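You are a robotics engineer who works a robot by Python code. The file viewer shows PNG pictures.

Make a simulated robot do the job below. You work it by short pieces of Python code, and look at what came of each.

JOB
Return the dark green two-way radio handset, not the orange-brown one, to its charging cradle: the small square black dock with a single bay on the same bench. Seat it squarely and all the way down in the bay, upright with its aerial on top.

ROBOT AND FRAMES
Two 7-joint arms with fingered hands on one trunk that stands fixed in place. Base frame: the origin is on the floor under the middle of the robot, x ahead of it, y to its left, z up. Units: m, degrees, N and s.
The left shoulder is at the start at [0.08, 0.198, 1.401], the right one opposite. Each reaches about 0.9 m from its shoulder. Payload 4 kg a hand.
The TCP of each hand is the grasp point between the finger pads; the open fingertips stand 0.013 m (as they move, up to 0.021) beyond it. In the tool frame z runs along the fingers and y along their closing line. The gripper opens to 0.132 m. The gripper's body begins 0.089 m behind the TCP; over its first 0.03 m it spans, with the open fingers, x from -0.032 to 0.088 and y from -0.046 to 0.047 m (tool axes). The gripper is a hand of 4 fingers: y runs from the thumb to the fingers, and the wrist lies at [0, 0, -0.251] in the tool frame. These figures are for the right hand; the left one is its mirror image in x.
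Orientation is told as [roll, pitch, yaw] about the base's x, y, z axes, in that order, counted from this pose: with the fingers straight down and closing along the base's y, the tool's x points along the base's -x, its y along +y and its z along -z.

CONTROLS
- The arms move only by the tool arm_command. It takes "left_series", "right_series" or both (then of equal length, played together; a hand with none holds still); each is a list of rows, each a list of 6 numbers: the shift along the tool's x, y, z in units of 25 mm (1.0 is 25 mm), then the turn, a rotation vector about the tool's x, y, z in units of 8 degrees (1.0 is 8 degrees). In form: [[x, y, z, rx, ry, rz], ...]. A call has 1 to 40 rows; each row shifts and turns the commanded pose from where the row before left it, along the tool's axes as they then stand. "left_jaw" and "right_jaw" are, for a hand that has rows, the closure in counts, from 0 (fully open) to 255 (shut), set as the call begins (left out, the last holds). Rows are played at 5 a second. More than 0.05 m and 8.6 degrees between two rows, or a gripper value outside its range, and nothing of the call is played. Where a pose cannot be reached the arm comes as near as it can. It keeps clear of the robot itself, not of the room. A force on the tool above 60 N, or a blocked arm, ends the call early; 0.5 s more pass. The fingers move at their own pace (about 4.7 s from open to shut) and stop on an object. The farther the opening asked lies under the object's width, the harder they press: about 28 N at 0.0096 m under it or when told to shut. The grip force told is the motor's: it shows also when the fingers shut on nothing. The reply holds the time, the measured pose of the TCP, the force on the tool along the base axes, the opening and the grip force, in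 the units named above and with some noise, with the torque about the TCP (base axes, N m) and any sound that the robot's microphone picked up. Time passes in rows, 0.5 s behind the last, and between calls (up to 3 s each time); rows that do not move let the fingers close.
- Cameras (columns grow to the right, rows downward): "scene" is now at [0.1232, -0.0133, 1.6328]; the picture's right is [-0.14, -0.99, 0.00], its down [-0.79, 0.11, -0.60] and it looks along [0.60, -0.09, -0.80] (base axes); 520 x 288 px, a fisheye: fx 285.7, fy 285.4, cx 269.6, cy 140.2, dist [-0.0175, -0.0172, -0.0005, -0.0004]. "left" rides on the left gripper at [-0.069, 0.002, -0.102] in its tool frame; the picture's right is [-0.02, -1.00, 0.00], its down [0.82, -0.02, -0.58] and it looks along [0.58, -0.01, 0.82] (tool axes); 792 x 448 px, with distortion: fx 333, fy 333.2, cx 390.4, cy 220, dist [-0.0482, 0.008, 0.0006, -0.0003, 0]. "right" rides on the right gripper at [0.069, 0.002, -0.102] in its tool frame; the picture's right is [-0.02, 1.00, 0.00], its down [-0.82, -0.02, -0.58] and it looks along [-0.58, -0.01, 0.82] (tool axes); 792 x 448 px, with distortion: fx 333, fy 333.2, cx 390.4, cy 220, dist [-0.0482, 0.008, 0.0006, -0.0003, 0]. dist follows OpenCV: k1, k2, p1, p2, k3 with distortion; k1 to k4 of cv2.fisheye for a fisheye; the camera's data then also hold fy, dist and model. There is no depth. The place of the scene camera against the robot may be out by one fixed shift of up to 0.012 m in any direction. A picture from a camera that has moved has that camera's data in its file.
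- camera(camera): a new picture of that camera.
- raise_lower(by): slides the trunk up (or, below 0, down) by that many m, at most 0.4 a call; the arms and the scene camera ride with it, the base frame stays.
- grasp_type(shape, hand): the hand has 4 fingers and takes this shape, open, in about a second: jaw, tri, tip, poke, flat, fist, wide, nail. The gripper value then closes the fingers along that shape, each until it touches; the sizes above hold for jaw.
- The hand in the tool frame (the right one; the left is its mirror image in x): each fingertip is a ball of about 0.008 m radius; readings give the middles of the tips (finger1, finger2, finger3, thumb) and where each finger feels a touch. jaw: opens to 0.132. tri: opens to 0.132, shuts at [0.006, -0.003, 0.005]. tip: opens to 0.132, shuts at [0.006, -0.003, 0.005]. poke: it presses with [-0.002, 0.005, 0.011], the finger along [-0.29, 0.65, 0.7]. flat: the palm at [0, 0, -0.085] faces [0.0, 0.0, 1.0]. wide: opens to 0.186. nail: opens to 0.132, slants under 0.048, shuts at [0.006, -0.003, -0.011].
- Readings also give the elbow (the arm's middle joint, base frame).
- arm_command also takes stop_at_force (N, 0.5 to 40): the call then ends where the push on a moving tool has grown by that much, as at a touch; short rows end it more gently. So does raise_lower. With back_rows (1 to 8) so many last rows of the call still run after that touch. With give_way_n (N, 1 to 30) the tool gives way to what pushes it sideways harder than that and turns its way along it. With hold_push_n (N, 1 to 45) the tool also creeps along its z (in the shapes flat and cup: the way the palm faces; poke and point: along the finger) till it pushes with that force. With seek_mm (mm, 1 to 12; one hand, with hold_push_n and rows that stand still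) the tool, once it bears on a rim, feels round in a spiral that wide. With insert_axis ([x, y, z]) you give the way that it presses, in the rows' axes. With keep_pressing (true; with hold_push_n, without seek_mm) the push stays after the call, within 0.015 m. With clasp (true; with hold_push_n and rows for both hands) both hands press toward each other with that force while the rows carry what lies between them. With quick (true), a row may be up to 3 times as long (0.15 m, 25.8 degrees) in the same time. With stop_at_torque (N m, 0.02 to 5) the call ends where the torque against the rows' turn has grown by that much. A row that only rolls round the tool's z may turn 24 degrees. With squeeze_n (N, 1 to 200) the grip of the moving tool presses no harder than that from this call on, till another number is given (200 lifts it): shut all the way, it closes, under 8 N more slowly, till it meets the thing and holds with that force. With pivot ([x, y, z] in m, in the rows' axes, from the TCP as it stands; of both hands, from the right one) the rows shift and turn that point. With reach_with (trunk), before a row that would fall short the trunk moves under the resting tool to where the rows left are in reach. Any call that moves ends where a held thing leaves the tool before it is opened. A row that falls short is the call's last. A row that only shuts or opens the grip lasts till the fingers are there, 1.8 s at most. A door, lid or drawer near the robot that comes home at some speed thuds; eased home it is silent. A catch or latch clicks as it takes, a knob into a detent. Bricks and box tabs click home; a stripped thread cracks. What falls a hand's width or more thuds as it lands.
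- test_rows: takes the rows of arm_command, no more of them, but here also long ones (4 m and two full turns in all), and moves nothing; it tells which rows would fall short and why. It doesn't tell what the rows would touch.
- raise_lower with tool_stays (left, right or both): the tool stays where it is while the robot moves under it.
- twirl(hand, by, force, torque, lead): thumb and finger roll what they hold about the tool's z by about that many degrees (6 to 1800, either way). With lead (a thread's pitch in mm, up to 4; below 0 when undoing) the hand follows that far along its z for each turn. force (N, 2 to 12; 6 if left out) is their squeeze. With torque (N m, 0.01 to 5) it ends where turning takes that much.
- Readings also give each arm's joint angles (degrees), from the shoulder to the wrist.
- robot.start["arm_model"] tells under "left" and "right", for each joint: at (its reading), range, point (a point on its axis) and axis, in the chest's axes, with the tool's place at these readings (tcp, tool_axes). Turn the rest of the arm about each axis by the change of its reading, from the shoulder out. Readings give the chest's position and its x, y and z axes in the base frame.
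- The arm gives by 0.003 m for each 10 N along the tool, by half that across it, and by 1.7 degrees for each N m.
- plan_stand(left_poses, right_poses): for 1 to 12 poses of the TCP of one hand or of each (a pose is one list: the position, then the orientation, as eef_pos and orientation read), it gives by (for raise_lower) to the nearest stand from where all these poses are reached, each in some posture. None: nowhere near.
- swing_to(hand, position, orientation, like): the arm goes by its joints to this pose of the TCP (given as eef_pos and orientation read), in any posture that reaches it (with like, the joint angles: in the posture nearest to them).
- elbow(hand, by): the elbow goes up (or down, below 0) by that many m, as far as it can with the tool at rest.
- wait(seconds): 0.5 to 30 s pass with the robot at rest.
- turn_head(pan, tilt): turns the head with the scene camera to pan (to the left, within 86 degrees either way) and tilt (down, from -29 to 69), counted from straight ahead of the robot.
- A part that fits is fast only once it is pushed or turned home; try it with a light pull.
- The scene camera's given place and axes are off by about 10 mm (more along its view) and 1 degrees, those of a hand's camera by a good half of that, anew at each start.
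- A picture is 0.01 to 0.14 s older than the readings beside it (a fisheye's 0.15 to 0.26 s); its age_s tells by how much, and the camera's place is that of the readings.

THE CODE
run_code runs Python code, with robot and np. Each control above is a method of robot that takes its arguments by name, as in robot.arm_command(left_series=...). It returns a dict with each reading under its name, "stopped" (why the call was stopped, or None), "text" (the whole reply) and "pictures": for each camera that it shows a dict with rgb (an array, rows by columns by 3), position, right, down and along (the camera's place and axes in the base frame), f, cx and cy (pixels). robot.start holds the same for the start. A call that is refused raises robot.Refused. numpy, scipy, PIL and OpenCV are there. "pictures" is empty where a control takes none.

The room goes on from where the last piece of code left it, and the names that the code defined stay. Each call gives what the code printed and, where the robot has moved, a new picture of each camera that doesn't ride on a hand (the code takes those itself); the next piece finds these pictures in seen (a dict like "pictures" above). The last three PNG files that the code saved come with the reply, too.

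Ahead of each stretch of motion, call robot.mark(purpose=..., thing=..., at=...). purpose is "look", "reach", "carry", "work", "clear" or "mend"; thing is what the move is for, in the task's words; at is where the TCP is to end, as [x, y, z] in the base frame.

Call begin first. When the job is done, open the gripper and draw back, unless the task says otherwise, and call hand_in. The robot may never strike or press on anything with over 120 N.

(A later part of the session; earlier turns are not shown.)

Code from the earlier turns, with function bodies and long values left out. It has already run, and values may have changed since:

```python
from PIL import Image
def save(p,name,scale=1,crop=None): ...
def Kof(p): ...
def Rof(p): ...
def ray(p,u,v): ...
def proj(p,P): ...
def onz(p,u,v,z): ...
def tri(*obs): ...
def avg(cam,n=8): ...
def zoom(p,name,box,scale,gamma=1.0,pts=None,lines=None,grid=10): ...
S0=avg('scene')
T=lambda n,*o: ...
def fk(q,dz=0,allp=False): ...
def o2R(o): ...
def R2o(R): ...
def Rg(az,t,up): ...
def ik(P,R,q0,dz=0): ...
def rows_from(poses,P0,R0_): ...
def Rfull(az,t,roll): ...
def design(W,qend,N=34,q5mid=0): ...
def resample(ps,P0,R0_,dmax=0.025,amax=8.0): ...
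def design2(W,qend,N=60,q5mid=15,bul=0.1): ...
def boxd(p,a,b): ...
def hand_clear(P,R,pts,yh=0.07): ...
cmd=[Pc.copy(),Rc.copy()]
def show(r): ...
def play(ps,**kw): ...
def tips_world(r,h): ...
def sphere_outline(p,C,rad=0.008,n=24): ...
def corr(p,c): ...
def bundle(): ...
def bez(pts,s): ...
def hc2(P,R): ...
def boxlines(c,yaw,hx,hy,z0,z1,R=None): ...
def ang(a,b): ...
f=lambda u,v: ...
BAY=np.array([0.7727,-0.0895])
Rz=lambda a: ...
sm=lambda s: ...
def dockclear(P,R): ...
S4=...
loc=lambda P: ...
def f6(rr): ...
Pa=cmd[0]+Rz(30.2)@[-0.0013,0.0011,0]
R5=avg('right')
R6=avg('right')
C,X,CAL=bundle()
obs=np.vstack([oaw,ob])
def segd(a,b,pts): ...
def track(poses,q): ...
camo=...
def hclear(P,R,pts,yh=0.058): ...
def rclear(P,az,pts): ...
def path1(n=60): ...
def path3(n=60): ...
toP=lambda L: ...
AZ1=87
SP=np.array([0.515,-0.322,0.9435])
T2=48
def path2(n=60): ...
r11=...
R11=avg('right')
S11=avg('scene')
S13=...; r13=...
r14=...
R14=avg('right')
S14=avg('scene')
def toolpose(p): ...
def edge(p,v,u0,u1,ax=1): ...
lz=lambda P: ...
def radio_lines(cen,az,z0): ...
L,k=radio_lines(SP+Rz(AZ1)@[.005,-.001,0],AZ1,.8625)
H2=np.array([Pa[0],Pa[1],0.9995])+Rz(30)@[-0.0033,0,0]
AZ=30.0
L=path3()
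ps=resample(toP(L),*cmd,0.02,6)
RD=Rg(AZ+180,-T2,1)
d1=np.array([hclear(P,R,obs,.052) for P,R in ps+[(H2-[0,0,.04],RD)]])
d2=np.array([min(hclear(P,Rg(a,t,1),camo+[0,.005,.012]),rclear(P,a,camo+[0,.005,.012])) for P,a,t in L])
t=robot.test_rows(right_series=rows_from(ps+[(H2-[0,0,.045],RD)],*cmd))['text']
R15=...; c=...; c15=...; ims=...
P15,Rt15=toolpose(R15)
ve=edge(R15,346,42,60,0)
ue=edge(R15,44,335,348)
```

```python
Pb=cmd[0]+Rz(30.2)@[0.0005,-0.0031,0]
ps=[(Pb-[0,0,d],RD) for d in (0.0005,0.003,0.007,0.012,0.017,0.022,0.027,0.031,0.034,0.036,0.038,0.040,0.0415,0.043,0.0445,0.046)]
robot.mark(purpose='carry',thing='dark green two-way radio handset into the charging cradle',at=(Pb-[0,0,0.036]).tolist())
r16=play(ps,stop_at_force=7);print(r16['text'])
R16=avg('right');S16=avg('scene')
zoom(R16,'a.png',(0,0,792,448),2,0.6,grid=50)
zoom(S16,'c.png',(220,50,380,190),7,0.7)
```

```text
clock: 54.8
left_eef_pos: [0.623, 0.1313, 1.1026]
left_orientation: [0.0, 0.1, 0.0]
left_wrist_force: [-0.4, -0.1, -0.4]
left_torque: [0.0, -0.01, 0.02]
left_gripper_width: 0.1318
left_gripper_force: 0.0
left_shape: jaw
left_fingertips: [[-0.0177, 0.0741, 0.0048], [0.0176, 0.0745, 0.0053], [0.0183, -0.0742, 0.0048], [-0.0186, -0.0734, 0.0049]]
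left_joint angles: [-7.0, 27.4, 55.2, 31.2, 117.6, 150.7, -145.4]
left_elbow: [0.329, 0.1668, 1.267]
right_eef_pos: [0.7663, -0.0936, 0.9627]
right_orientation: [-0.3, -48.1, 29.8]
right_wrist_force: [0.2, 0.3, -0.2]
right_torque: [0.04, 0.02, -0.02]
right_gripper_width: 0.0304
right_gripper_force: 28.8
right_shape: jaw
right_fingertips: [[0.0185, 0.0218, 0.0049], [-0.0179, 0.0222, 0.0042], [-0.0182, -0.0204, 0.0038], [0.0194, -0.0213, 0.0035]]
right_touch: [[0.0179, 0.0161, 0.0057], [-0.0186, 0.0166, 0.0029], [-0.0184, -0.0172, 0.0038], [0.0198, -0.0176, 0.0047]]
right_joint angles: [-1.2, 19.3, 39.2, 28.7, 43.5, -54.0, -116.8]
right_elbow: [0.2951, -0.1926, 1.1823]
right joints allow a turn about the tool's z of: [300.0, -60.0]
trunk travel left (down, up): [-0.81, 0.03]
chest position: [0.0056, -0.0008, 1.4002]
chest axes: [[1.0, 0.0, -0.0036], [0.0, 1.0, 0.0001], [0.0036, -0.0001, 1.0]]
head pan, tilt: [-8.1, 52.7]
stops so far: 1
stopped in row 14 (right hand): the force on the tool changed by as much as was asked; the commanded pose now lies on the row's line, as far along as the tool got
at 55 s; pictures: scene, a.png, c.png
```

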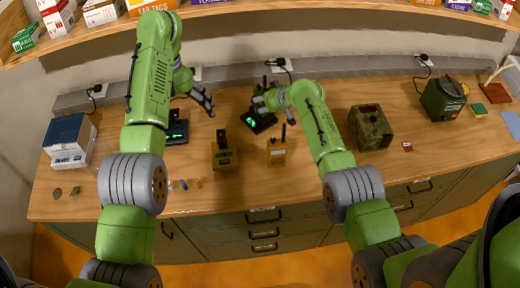

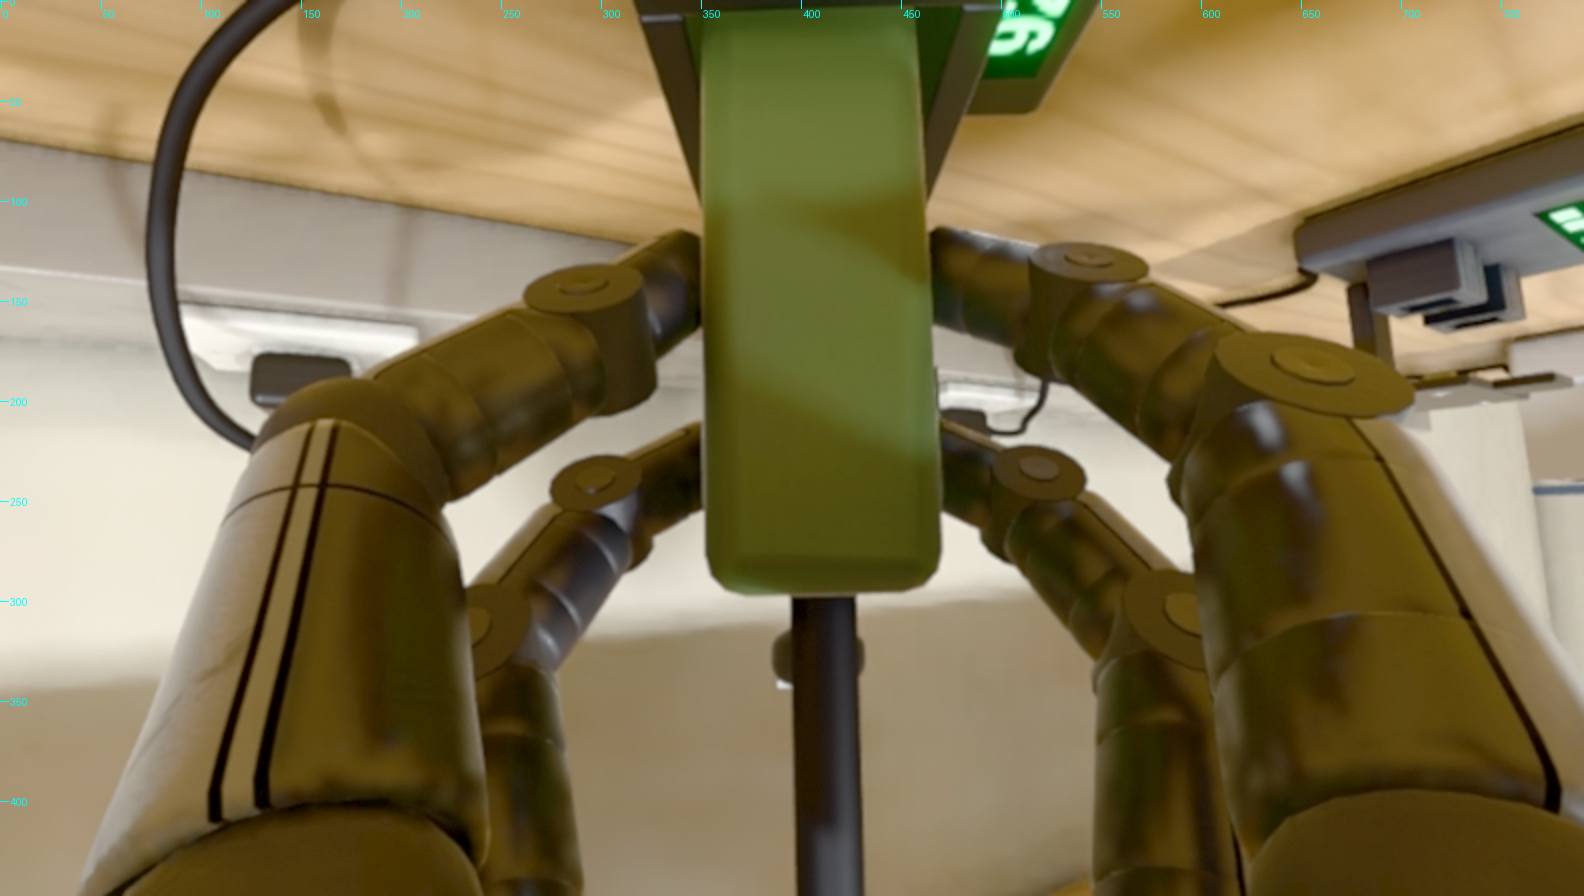

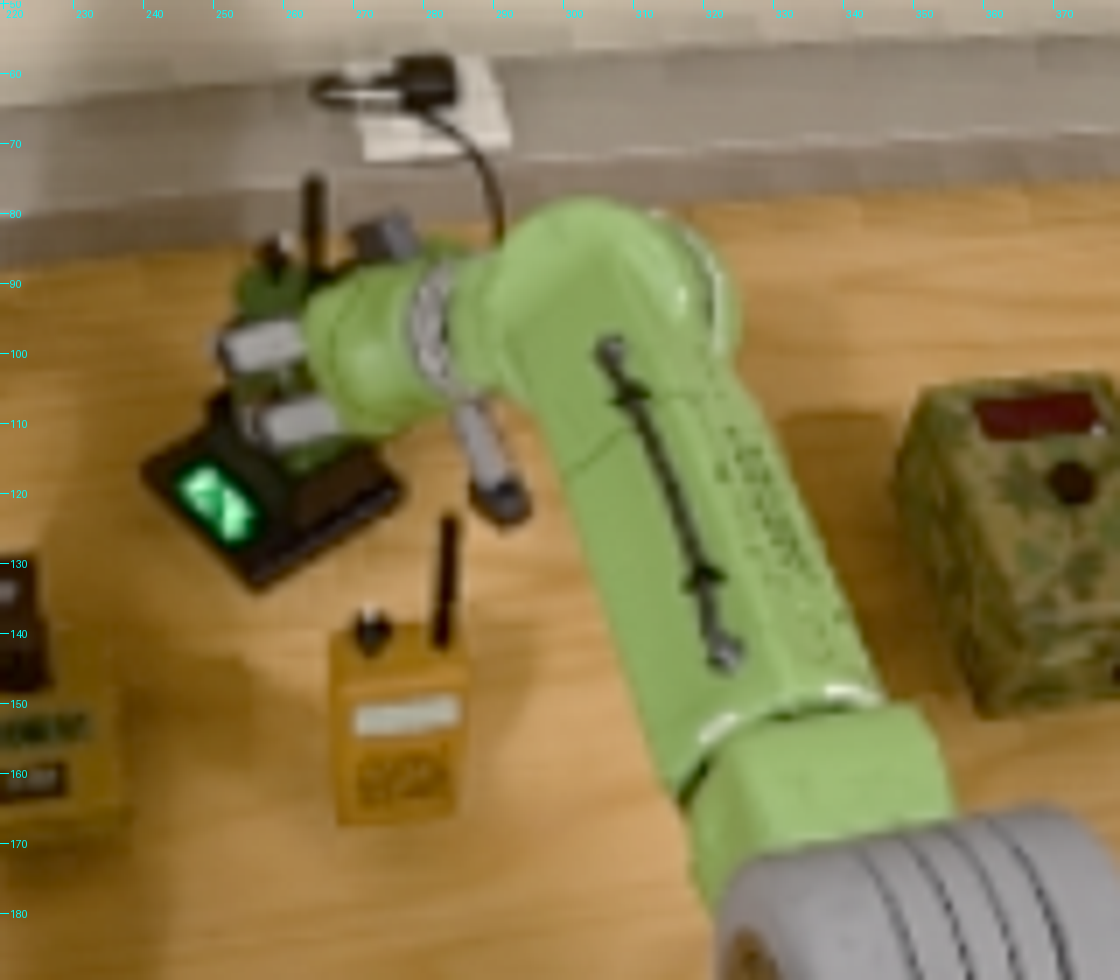

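```python
cmd[:]=[np.array([Pb[0],Pb[1],0.963]),RD]
E=np.array([0.67,-0.21,1.10]);P0=cmd[0].copy()
bk=Rz(30)@[-1,0,0]
L=[(bez([P0,P0+bk*0.04+[0,0,.045],P0+bk*0.09+[0,0,.11],E],s),RD) for s in np.arange(1,41)/40]
ps=resample(L,*cmd,0.018,5)
gp=np.array([np.r_[BAY,0]+Rz(30)@[x,y,z] for x in np.linspace(-.029,.029,7) for y in(-.017,.017) for z in np.linspace(.91,.995,10)]+[np.r_[BAY,0]+Rz(30)@[-.0175,y,z] for y in(-.005,.005) for z in np.linspace(.99,1.075,12)])-[.001,.0005,0]
def fclear(P,R):
    q=(gp-P)@R;q[:,1]=abs(q[:,1]);return min(boxd(q,[-.03,.038,-.06],[.03,.062,.013]).min(),boxd(q,[-.04,0,-.2],[.04,.05,-.085]).min())
d1=np.array([hclear(P,R,obs,.06) for P,R in ps]);d2=np.array([fclear(P,R) for P,R in ps]);print(np.round(d1,3),np.round(d2,3))
t=robot.test_rows(right_series=rows_from(ps,*cmd))['text'];print(t)
if d1.min()>0.015 and d2.min()>0.012 and t.startswith('every'):
    robot.mark(purpose='clear',thing='dark green two-way radio handset',at=E.tolist())
    r17=play([tuple(cmd)],right_jaw=95);show(r17)
    if r17['right_gripper_width']>0.07:
        r18=play(ps);print(r18['text'])
        R18=avg('right');S18=avg('scene')
        Image.fromarray(R18['rgb'][::-1,::-1]).resize((1584,896),Image.LANCZOS).save('a.png')
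        zoom(S18,'b.png',(205,55,325,180),8,0.6)
        Image.fromarray(np.vstack([S0['rgb'],S18['rgb']])).resize((1300,1440),Image.LANCZOS).save('c.png')
```

```text
[0.023 0.024 0.024 0.026 0.029 0.031 0.033 0.036 0.04  0.046 0.052 0.061] [0.019 0.019 0.018 0.025 0.032 0.038 0.045 0.055 0.067 0.081 0.095 0.108]
every row is in reach
right fingertips at the last pose, as now bent (base frame): [[0.651, -0.194, 1.083], [0.671, -0.182, 1.11], [0.692, -0.22, 1.111], [0.671, -0.232, 1.083]]
stopped None
clock 56.3
right_eef_pos [0.7661, -0.0933, 0.9616]
right_orientation [-0.3, -48.1, 29.9]
right_wrist_force [0.9, 0.2, 1.0]
right_torque [-0.01, -0.02, 0.0]
right_gripper_width 0.0801
right_gripper_force 0.1
right_joint angles [-1.3, 19.0, 39.2, 28.8, 43.4, -53.9, -116.8]
left_eef_pos [0.6226, 0.1312, 1.1027]
chest position [0.0053, -0.0008, 1.4002]
clock: 59.3
left_eef_pos: [0.6225, 0.1308, 1.1027]
left_orientation: [0.0, 0.1, 0.0]
left_wrist_force: [0.3, -0.3, -0.2]
left_torque: [0.01, 0.02, -0.02]
left_gripper_width: 0.1318
left_gripper_force: 0.0
left_shape: jaw
left_fingertips: [[-0.0177, 0.0741, 0.0048], [0.0176, 0.0745, 0.0053], [0.0183, -0.0742, 0.0048], [-0.0186, -0.0734, 0.0049]]
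left_joint angles: [-7.0, 27.6, 55.0, 31.2, 117.7, 150.6, -145.4]
left_elbow: [0.329, 0.1668, 1.267]
right_eef_pos: [0.67, -0.2097, 1.1]
right_orientation: [-0.2, -48.0, 30.2]
right_wrist_force: [0.8, -0.6, -0.3]
right_torque: [0.01, -0.01, 0.01]
right_gripper_width: 0.081
right_gripper_force: 0.1
right_shape: jaw
right_fingertips: [[0.0181, 0.049, 0.0044], [-0.0179, 0.0483, 0.0051], [-0.017, -0.0483, 0.0053], [0.017, -0.0491, 0.0053]]
right_joint angles: [13.8, -9.1, 72.5, 48.2, 58.4, -89.5, -105.5]
right_elbow: [0.2161, -0.2325, 1.1898]
right joints allow a turn about the tool's z of: [280.0, -70.0]
trunk travel left (down, up): [-0.81, 0.03]
chest position: [0.0037, -0.0005, 1.4002]
chest axes: [[1.0, 0.0, -0.0029], [0.0, 1.0, 0.0005], [0.0029, -0.0005, 1.0]]
head pan, tilt: [-8.1, 52.7]
stops so far: 1
at 59 s; pictures: scene, a.png, b.png, c.png
```

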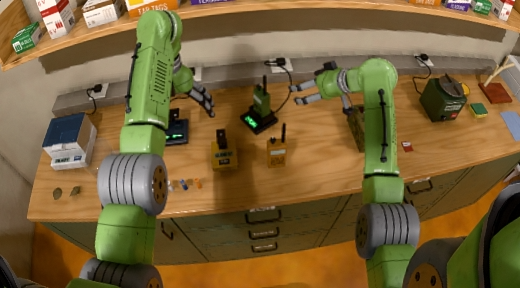

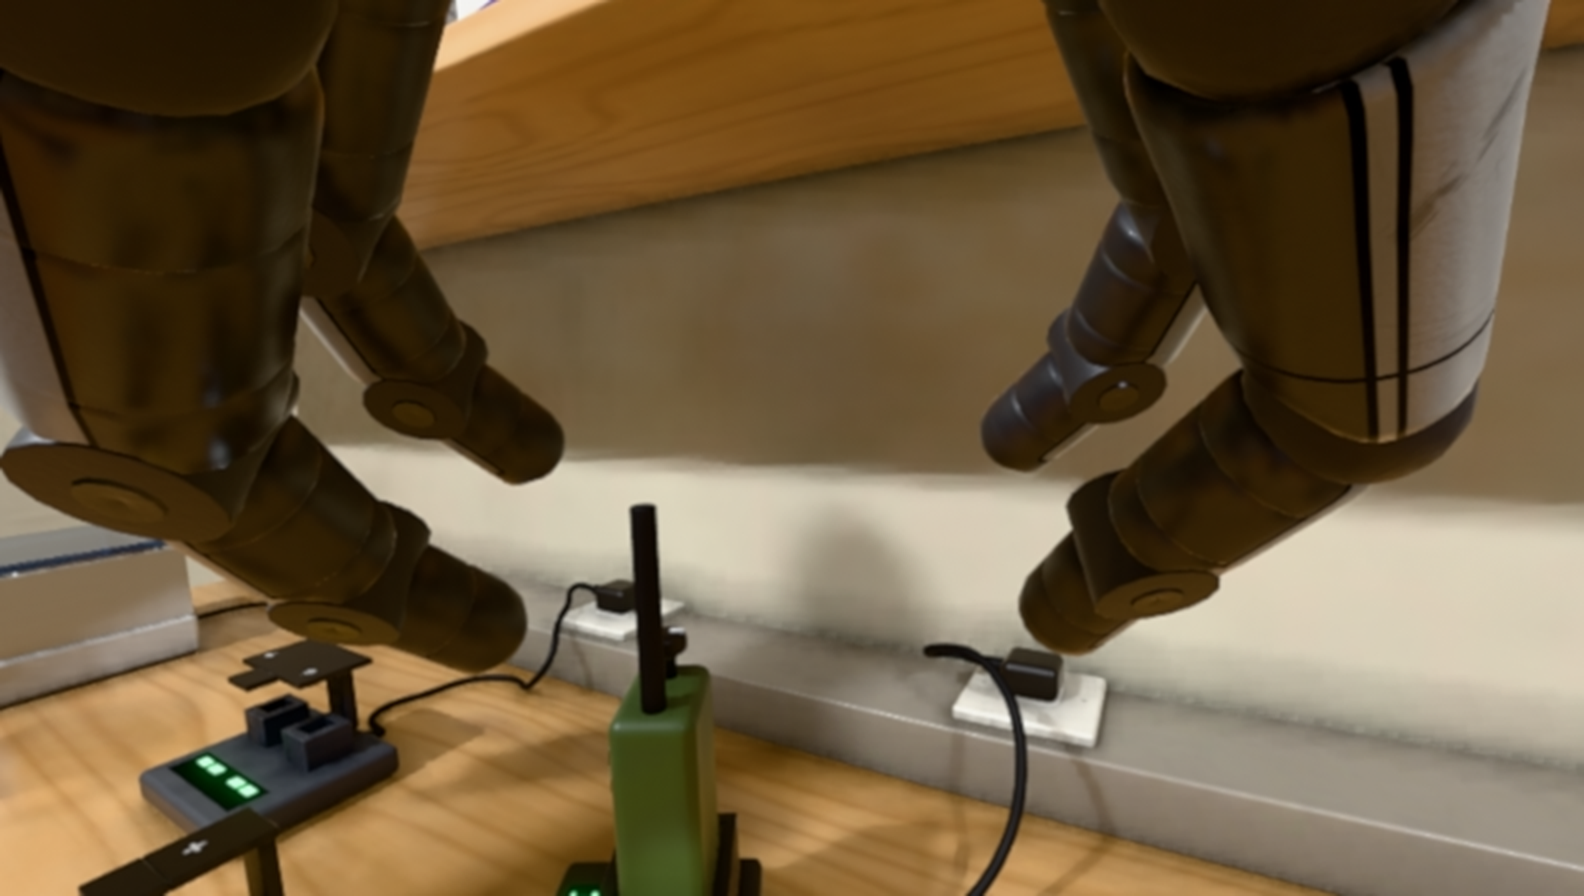

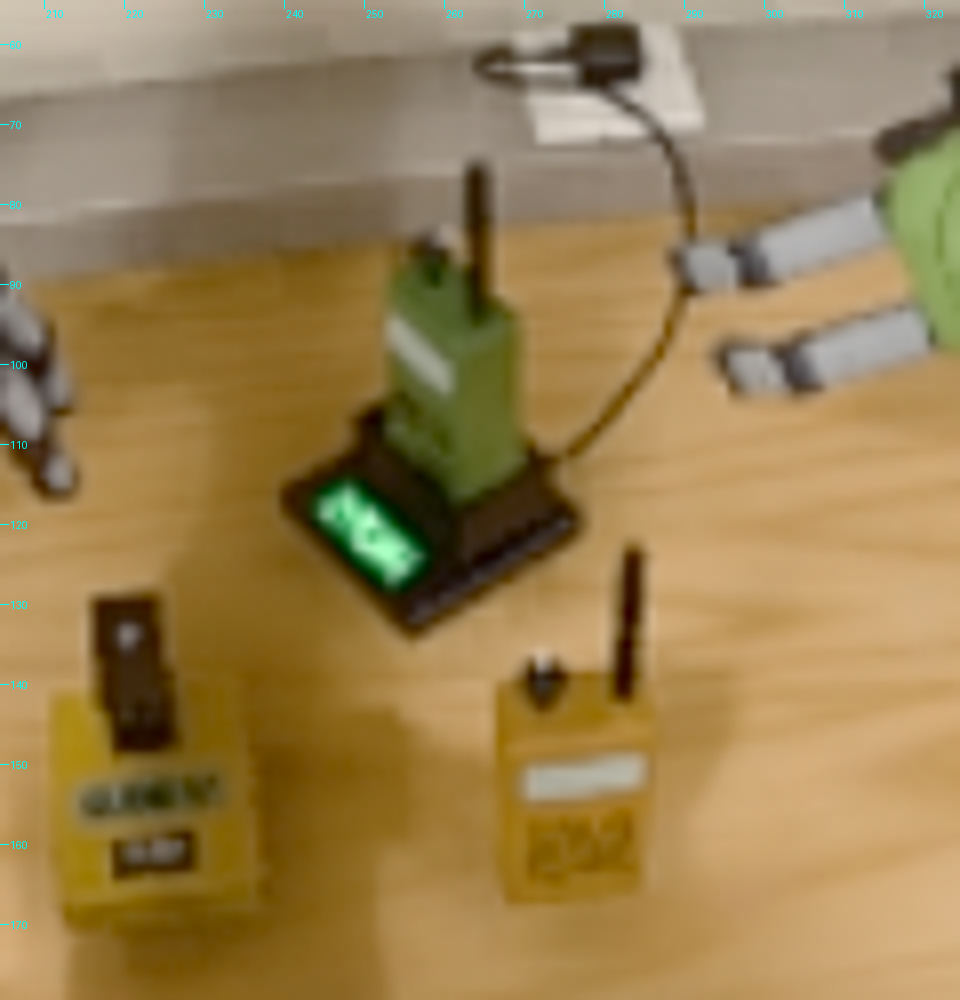

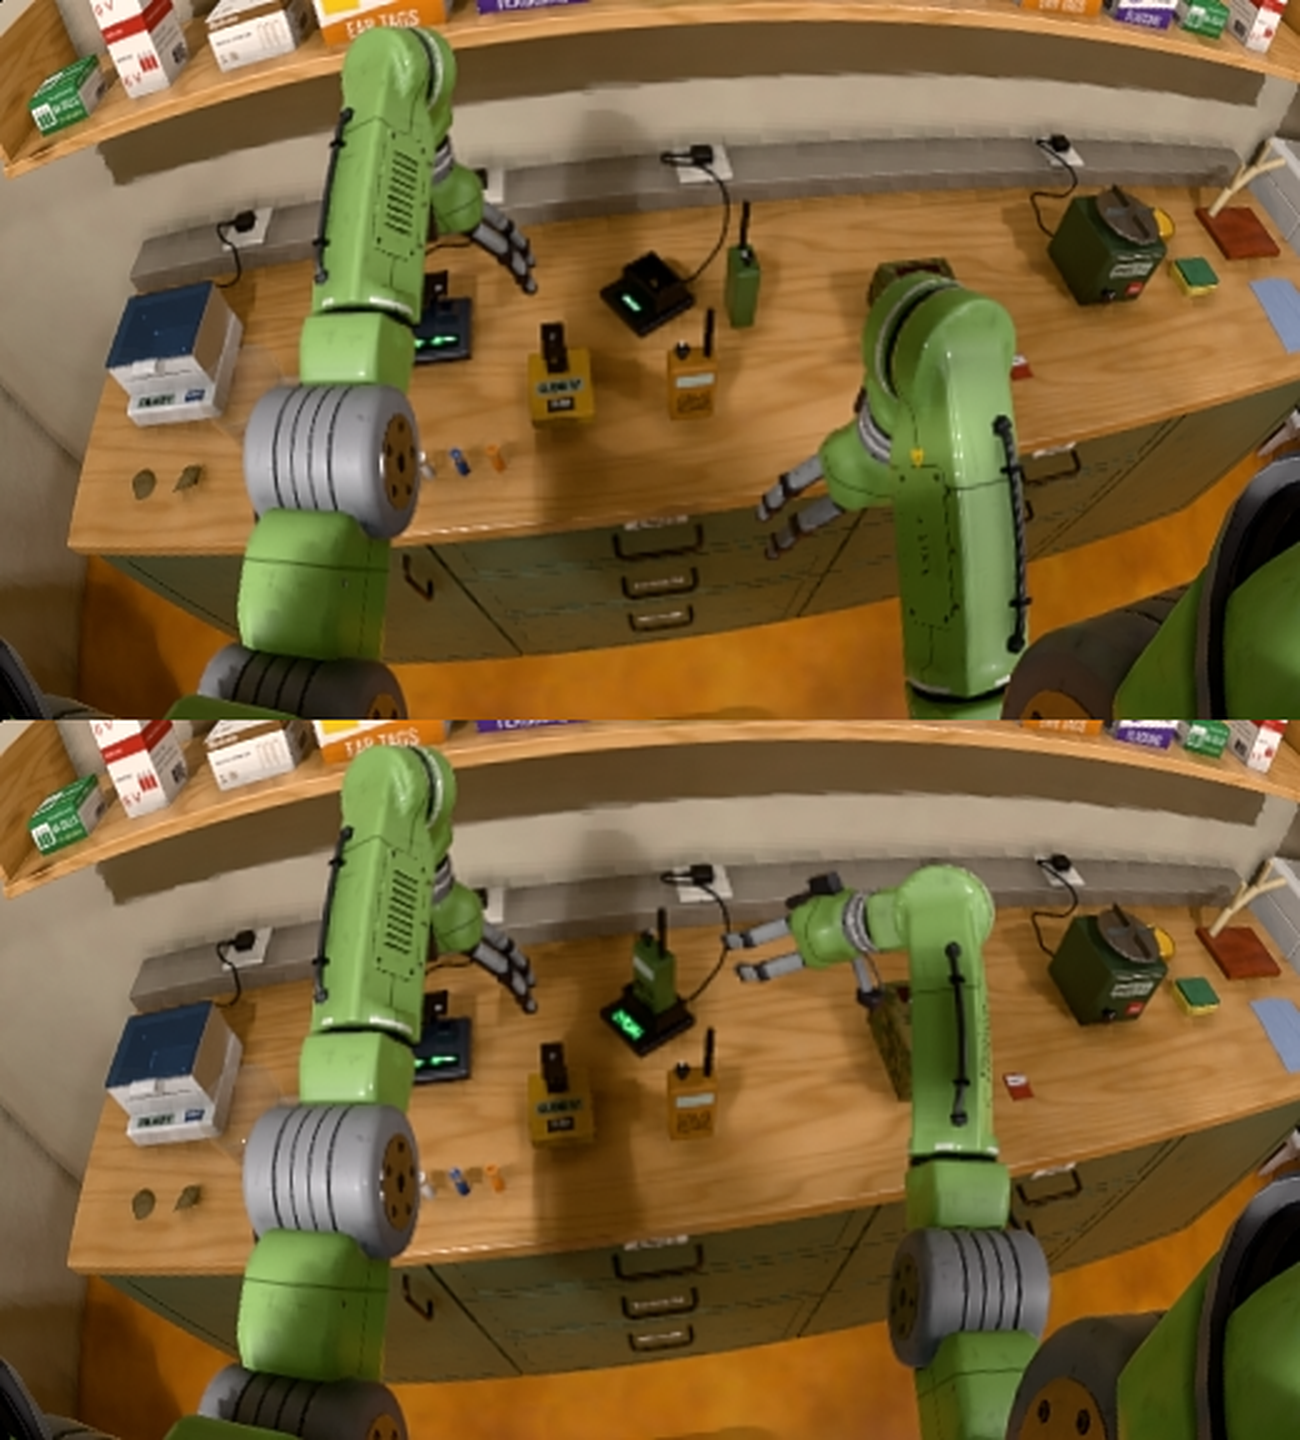

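Request:
hand_in()

```text
Handed in.
```

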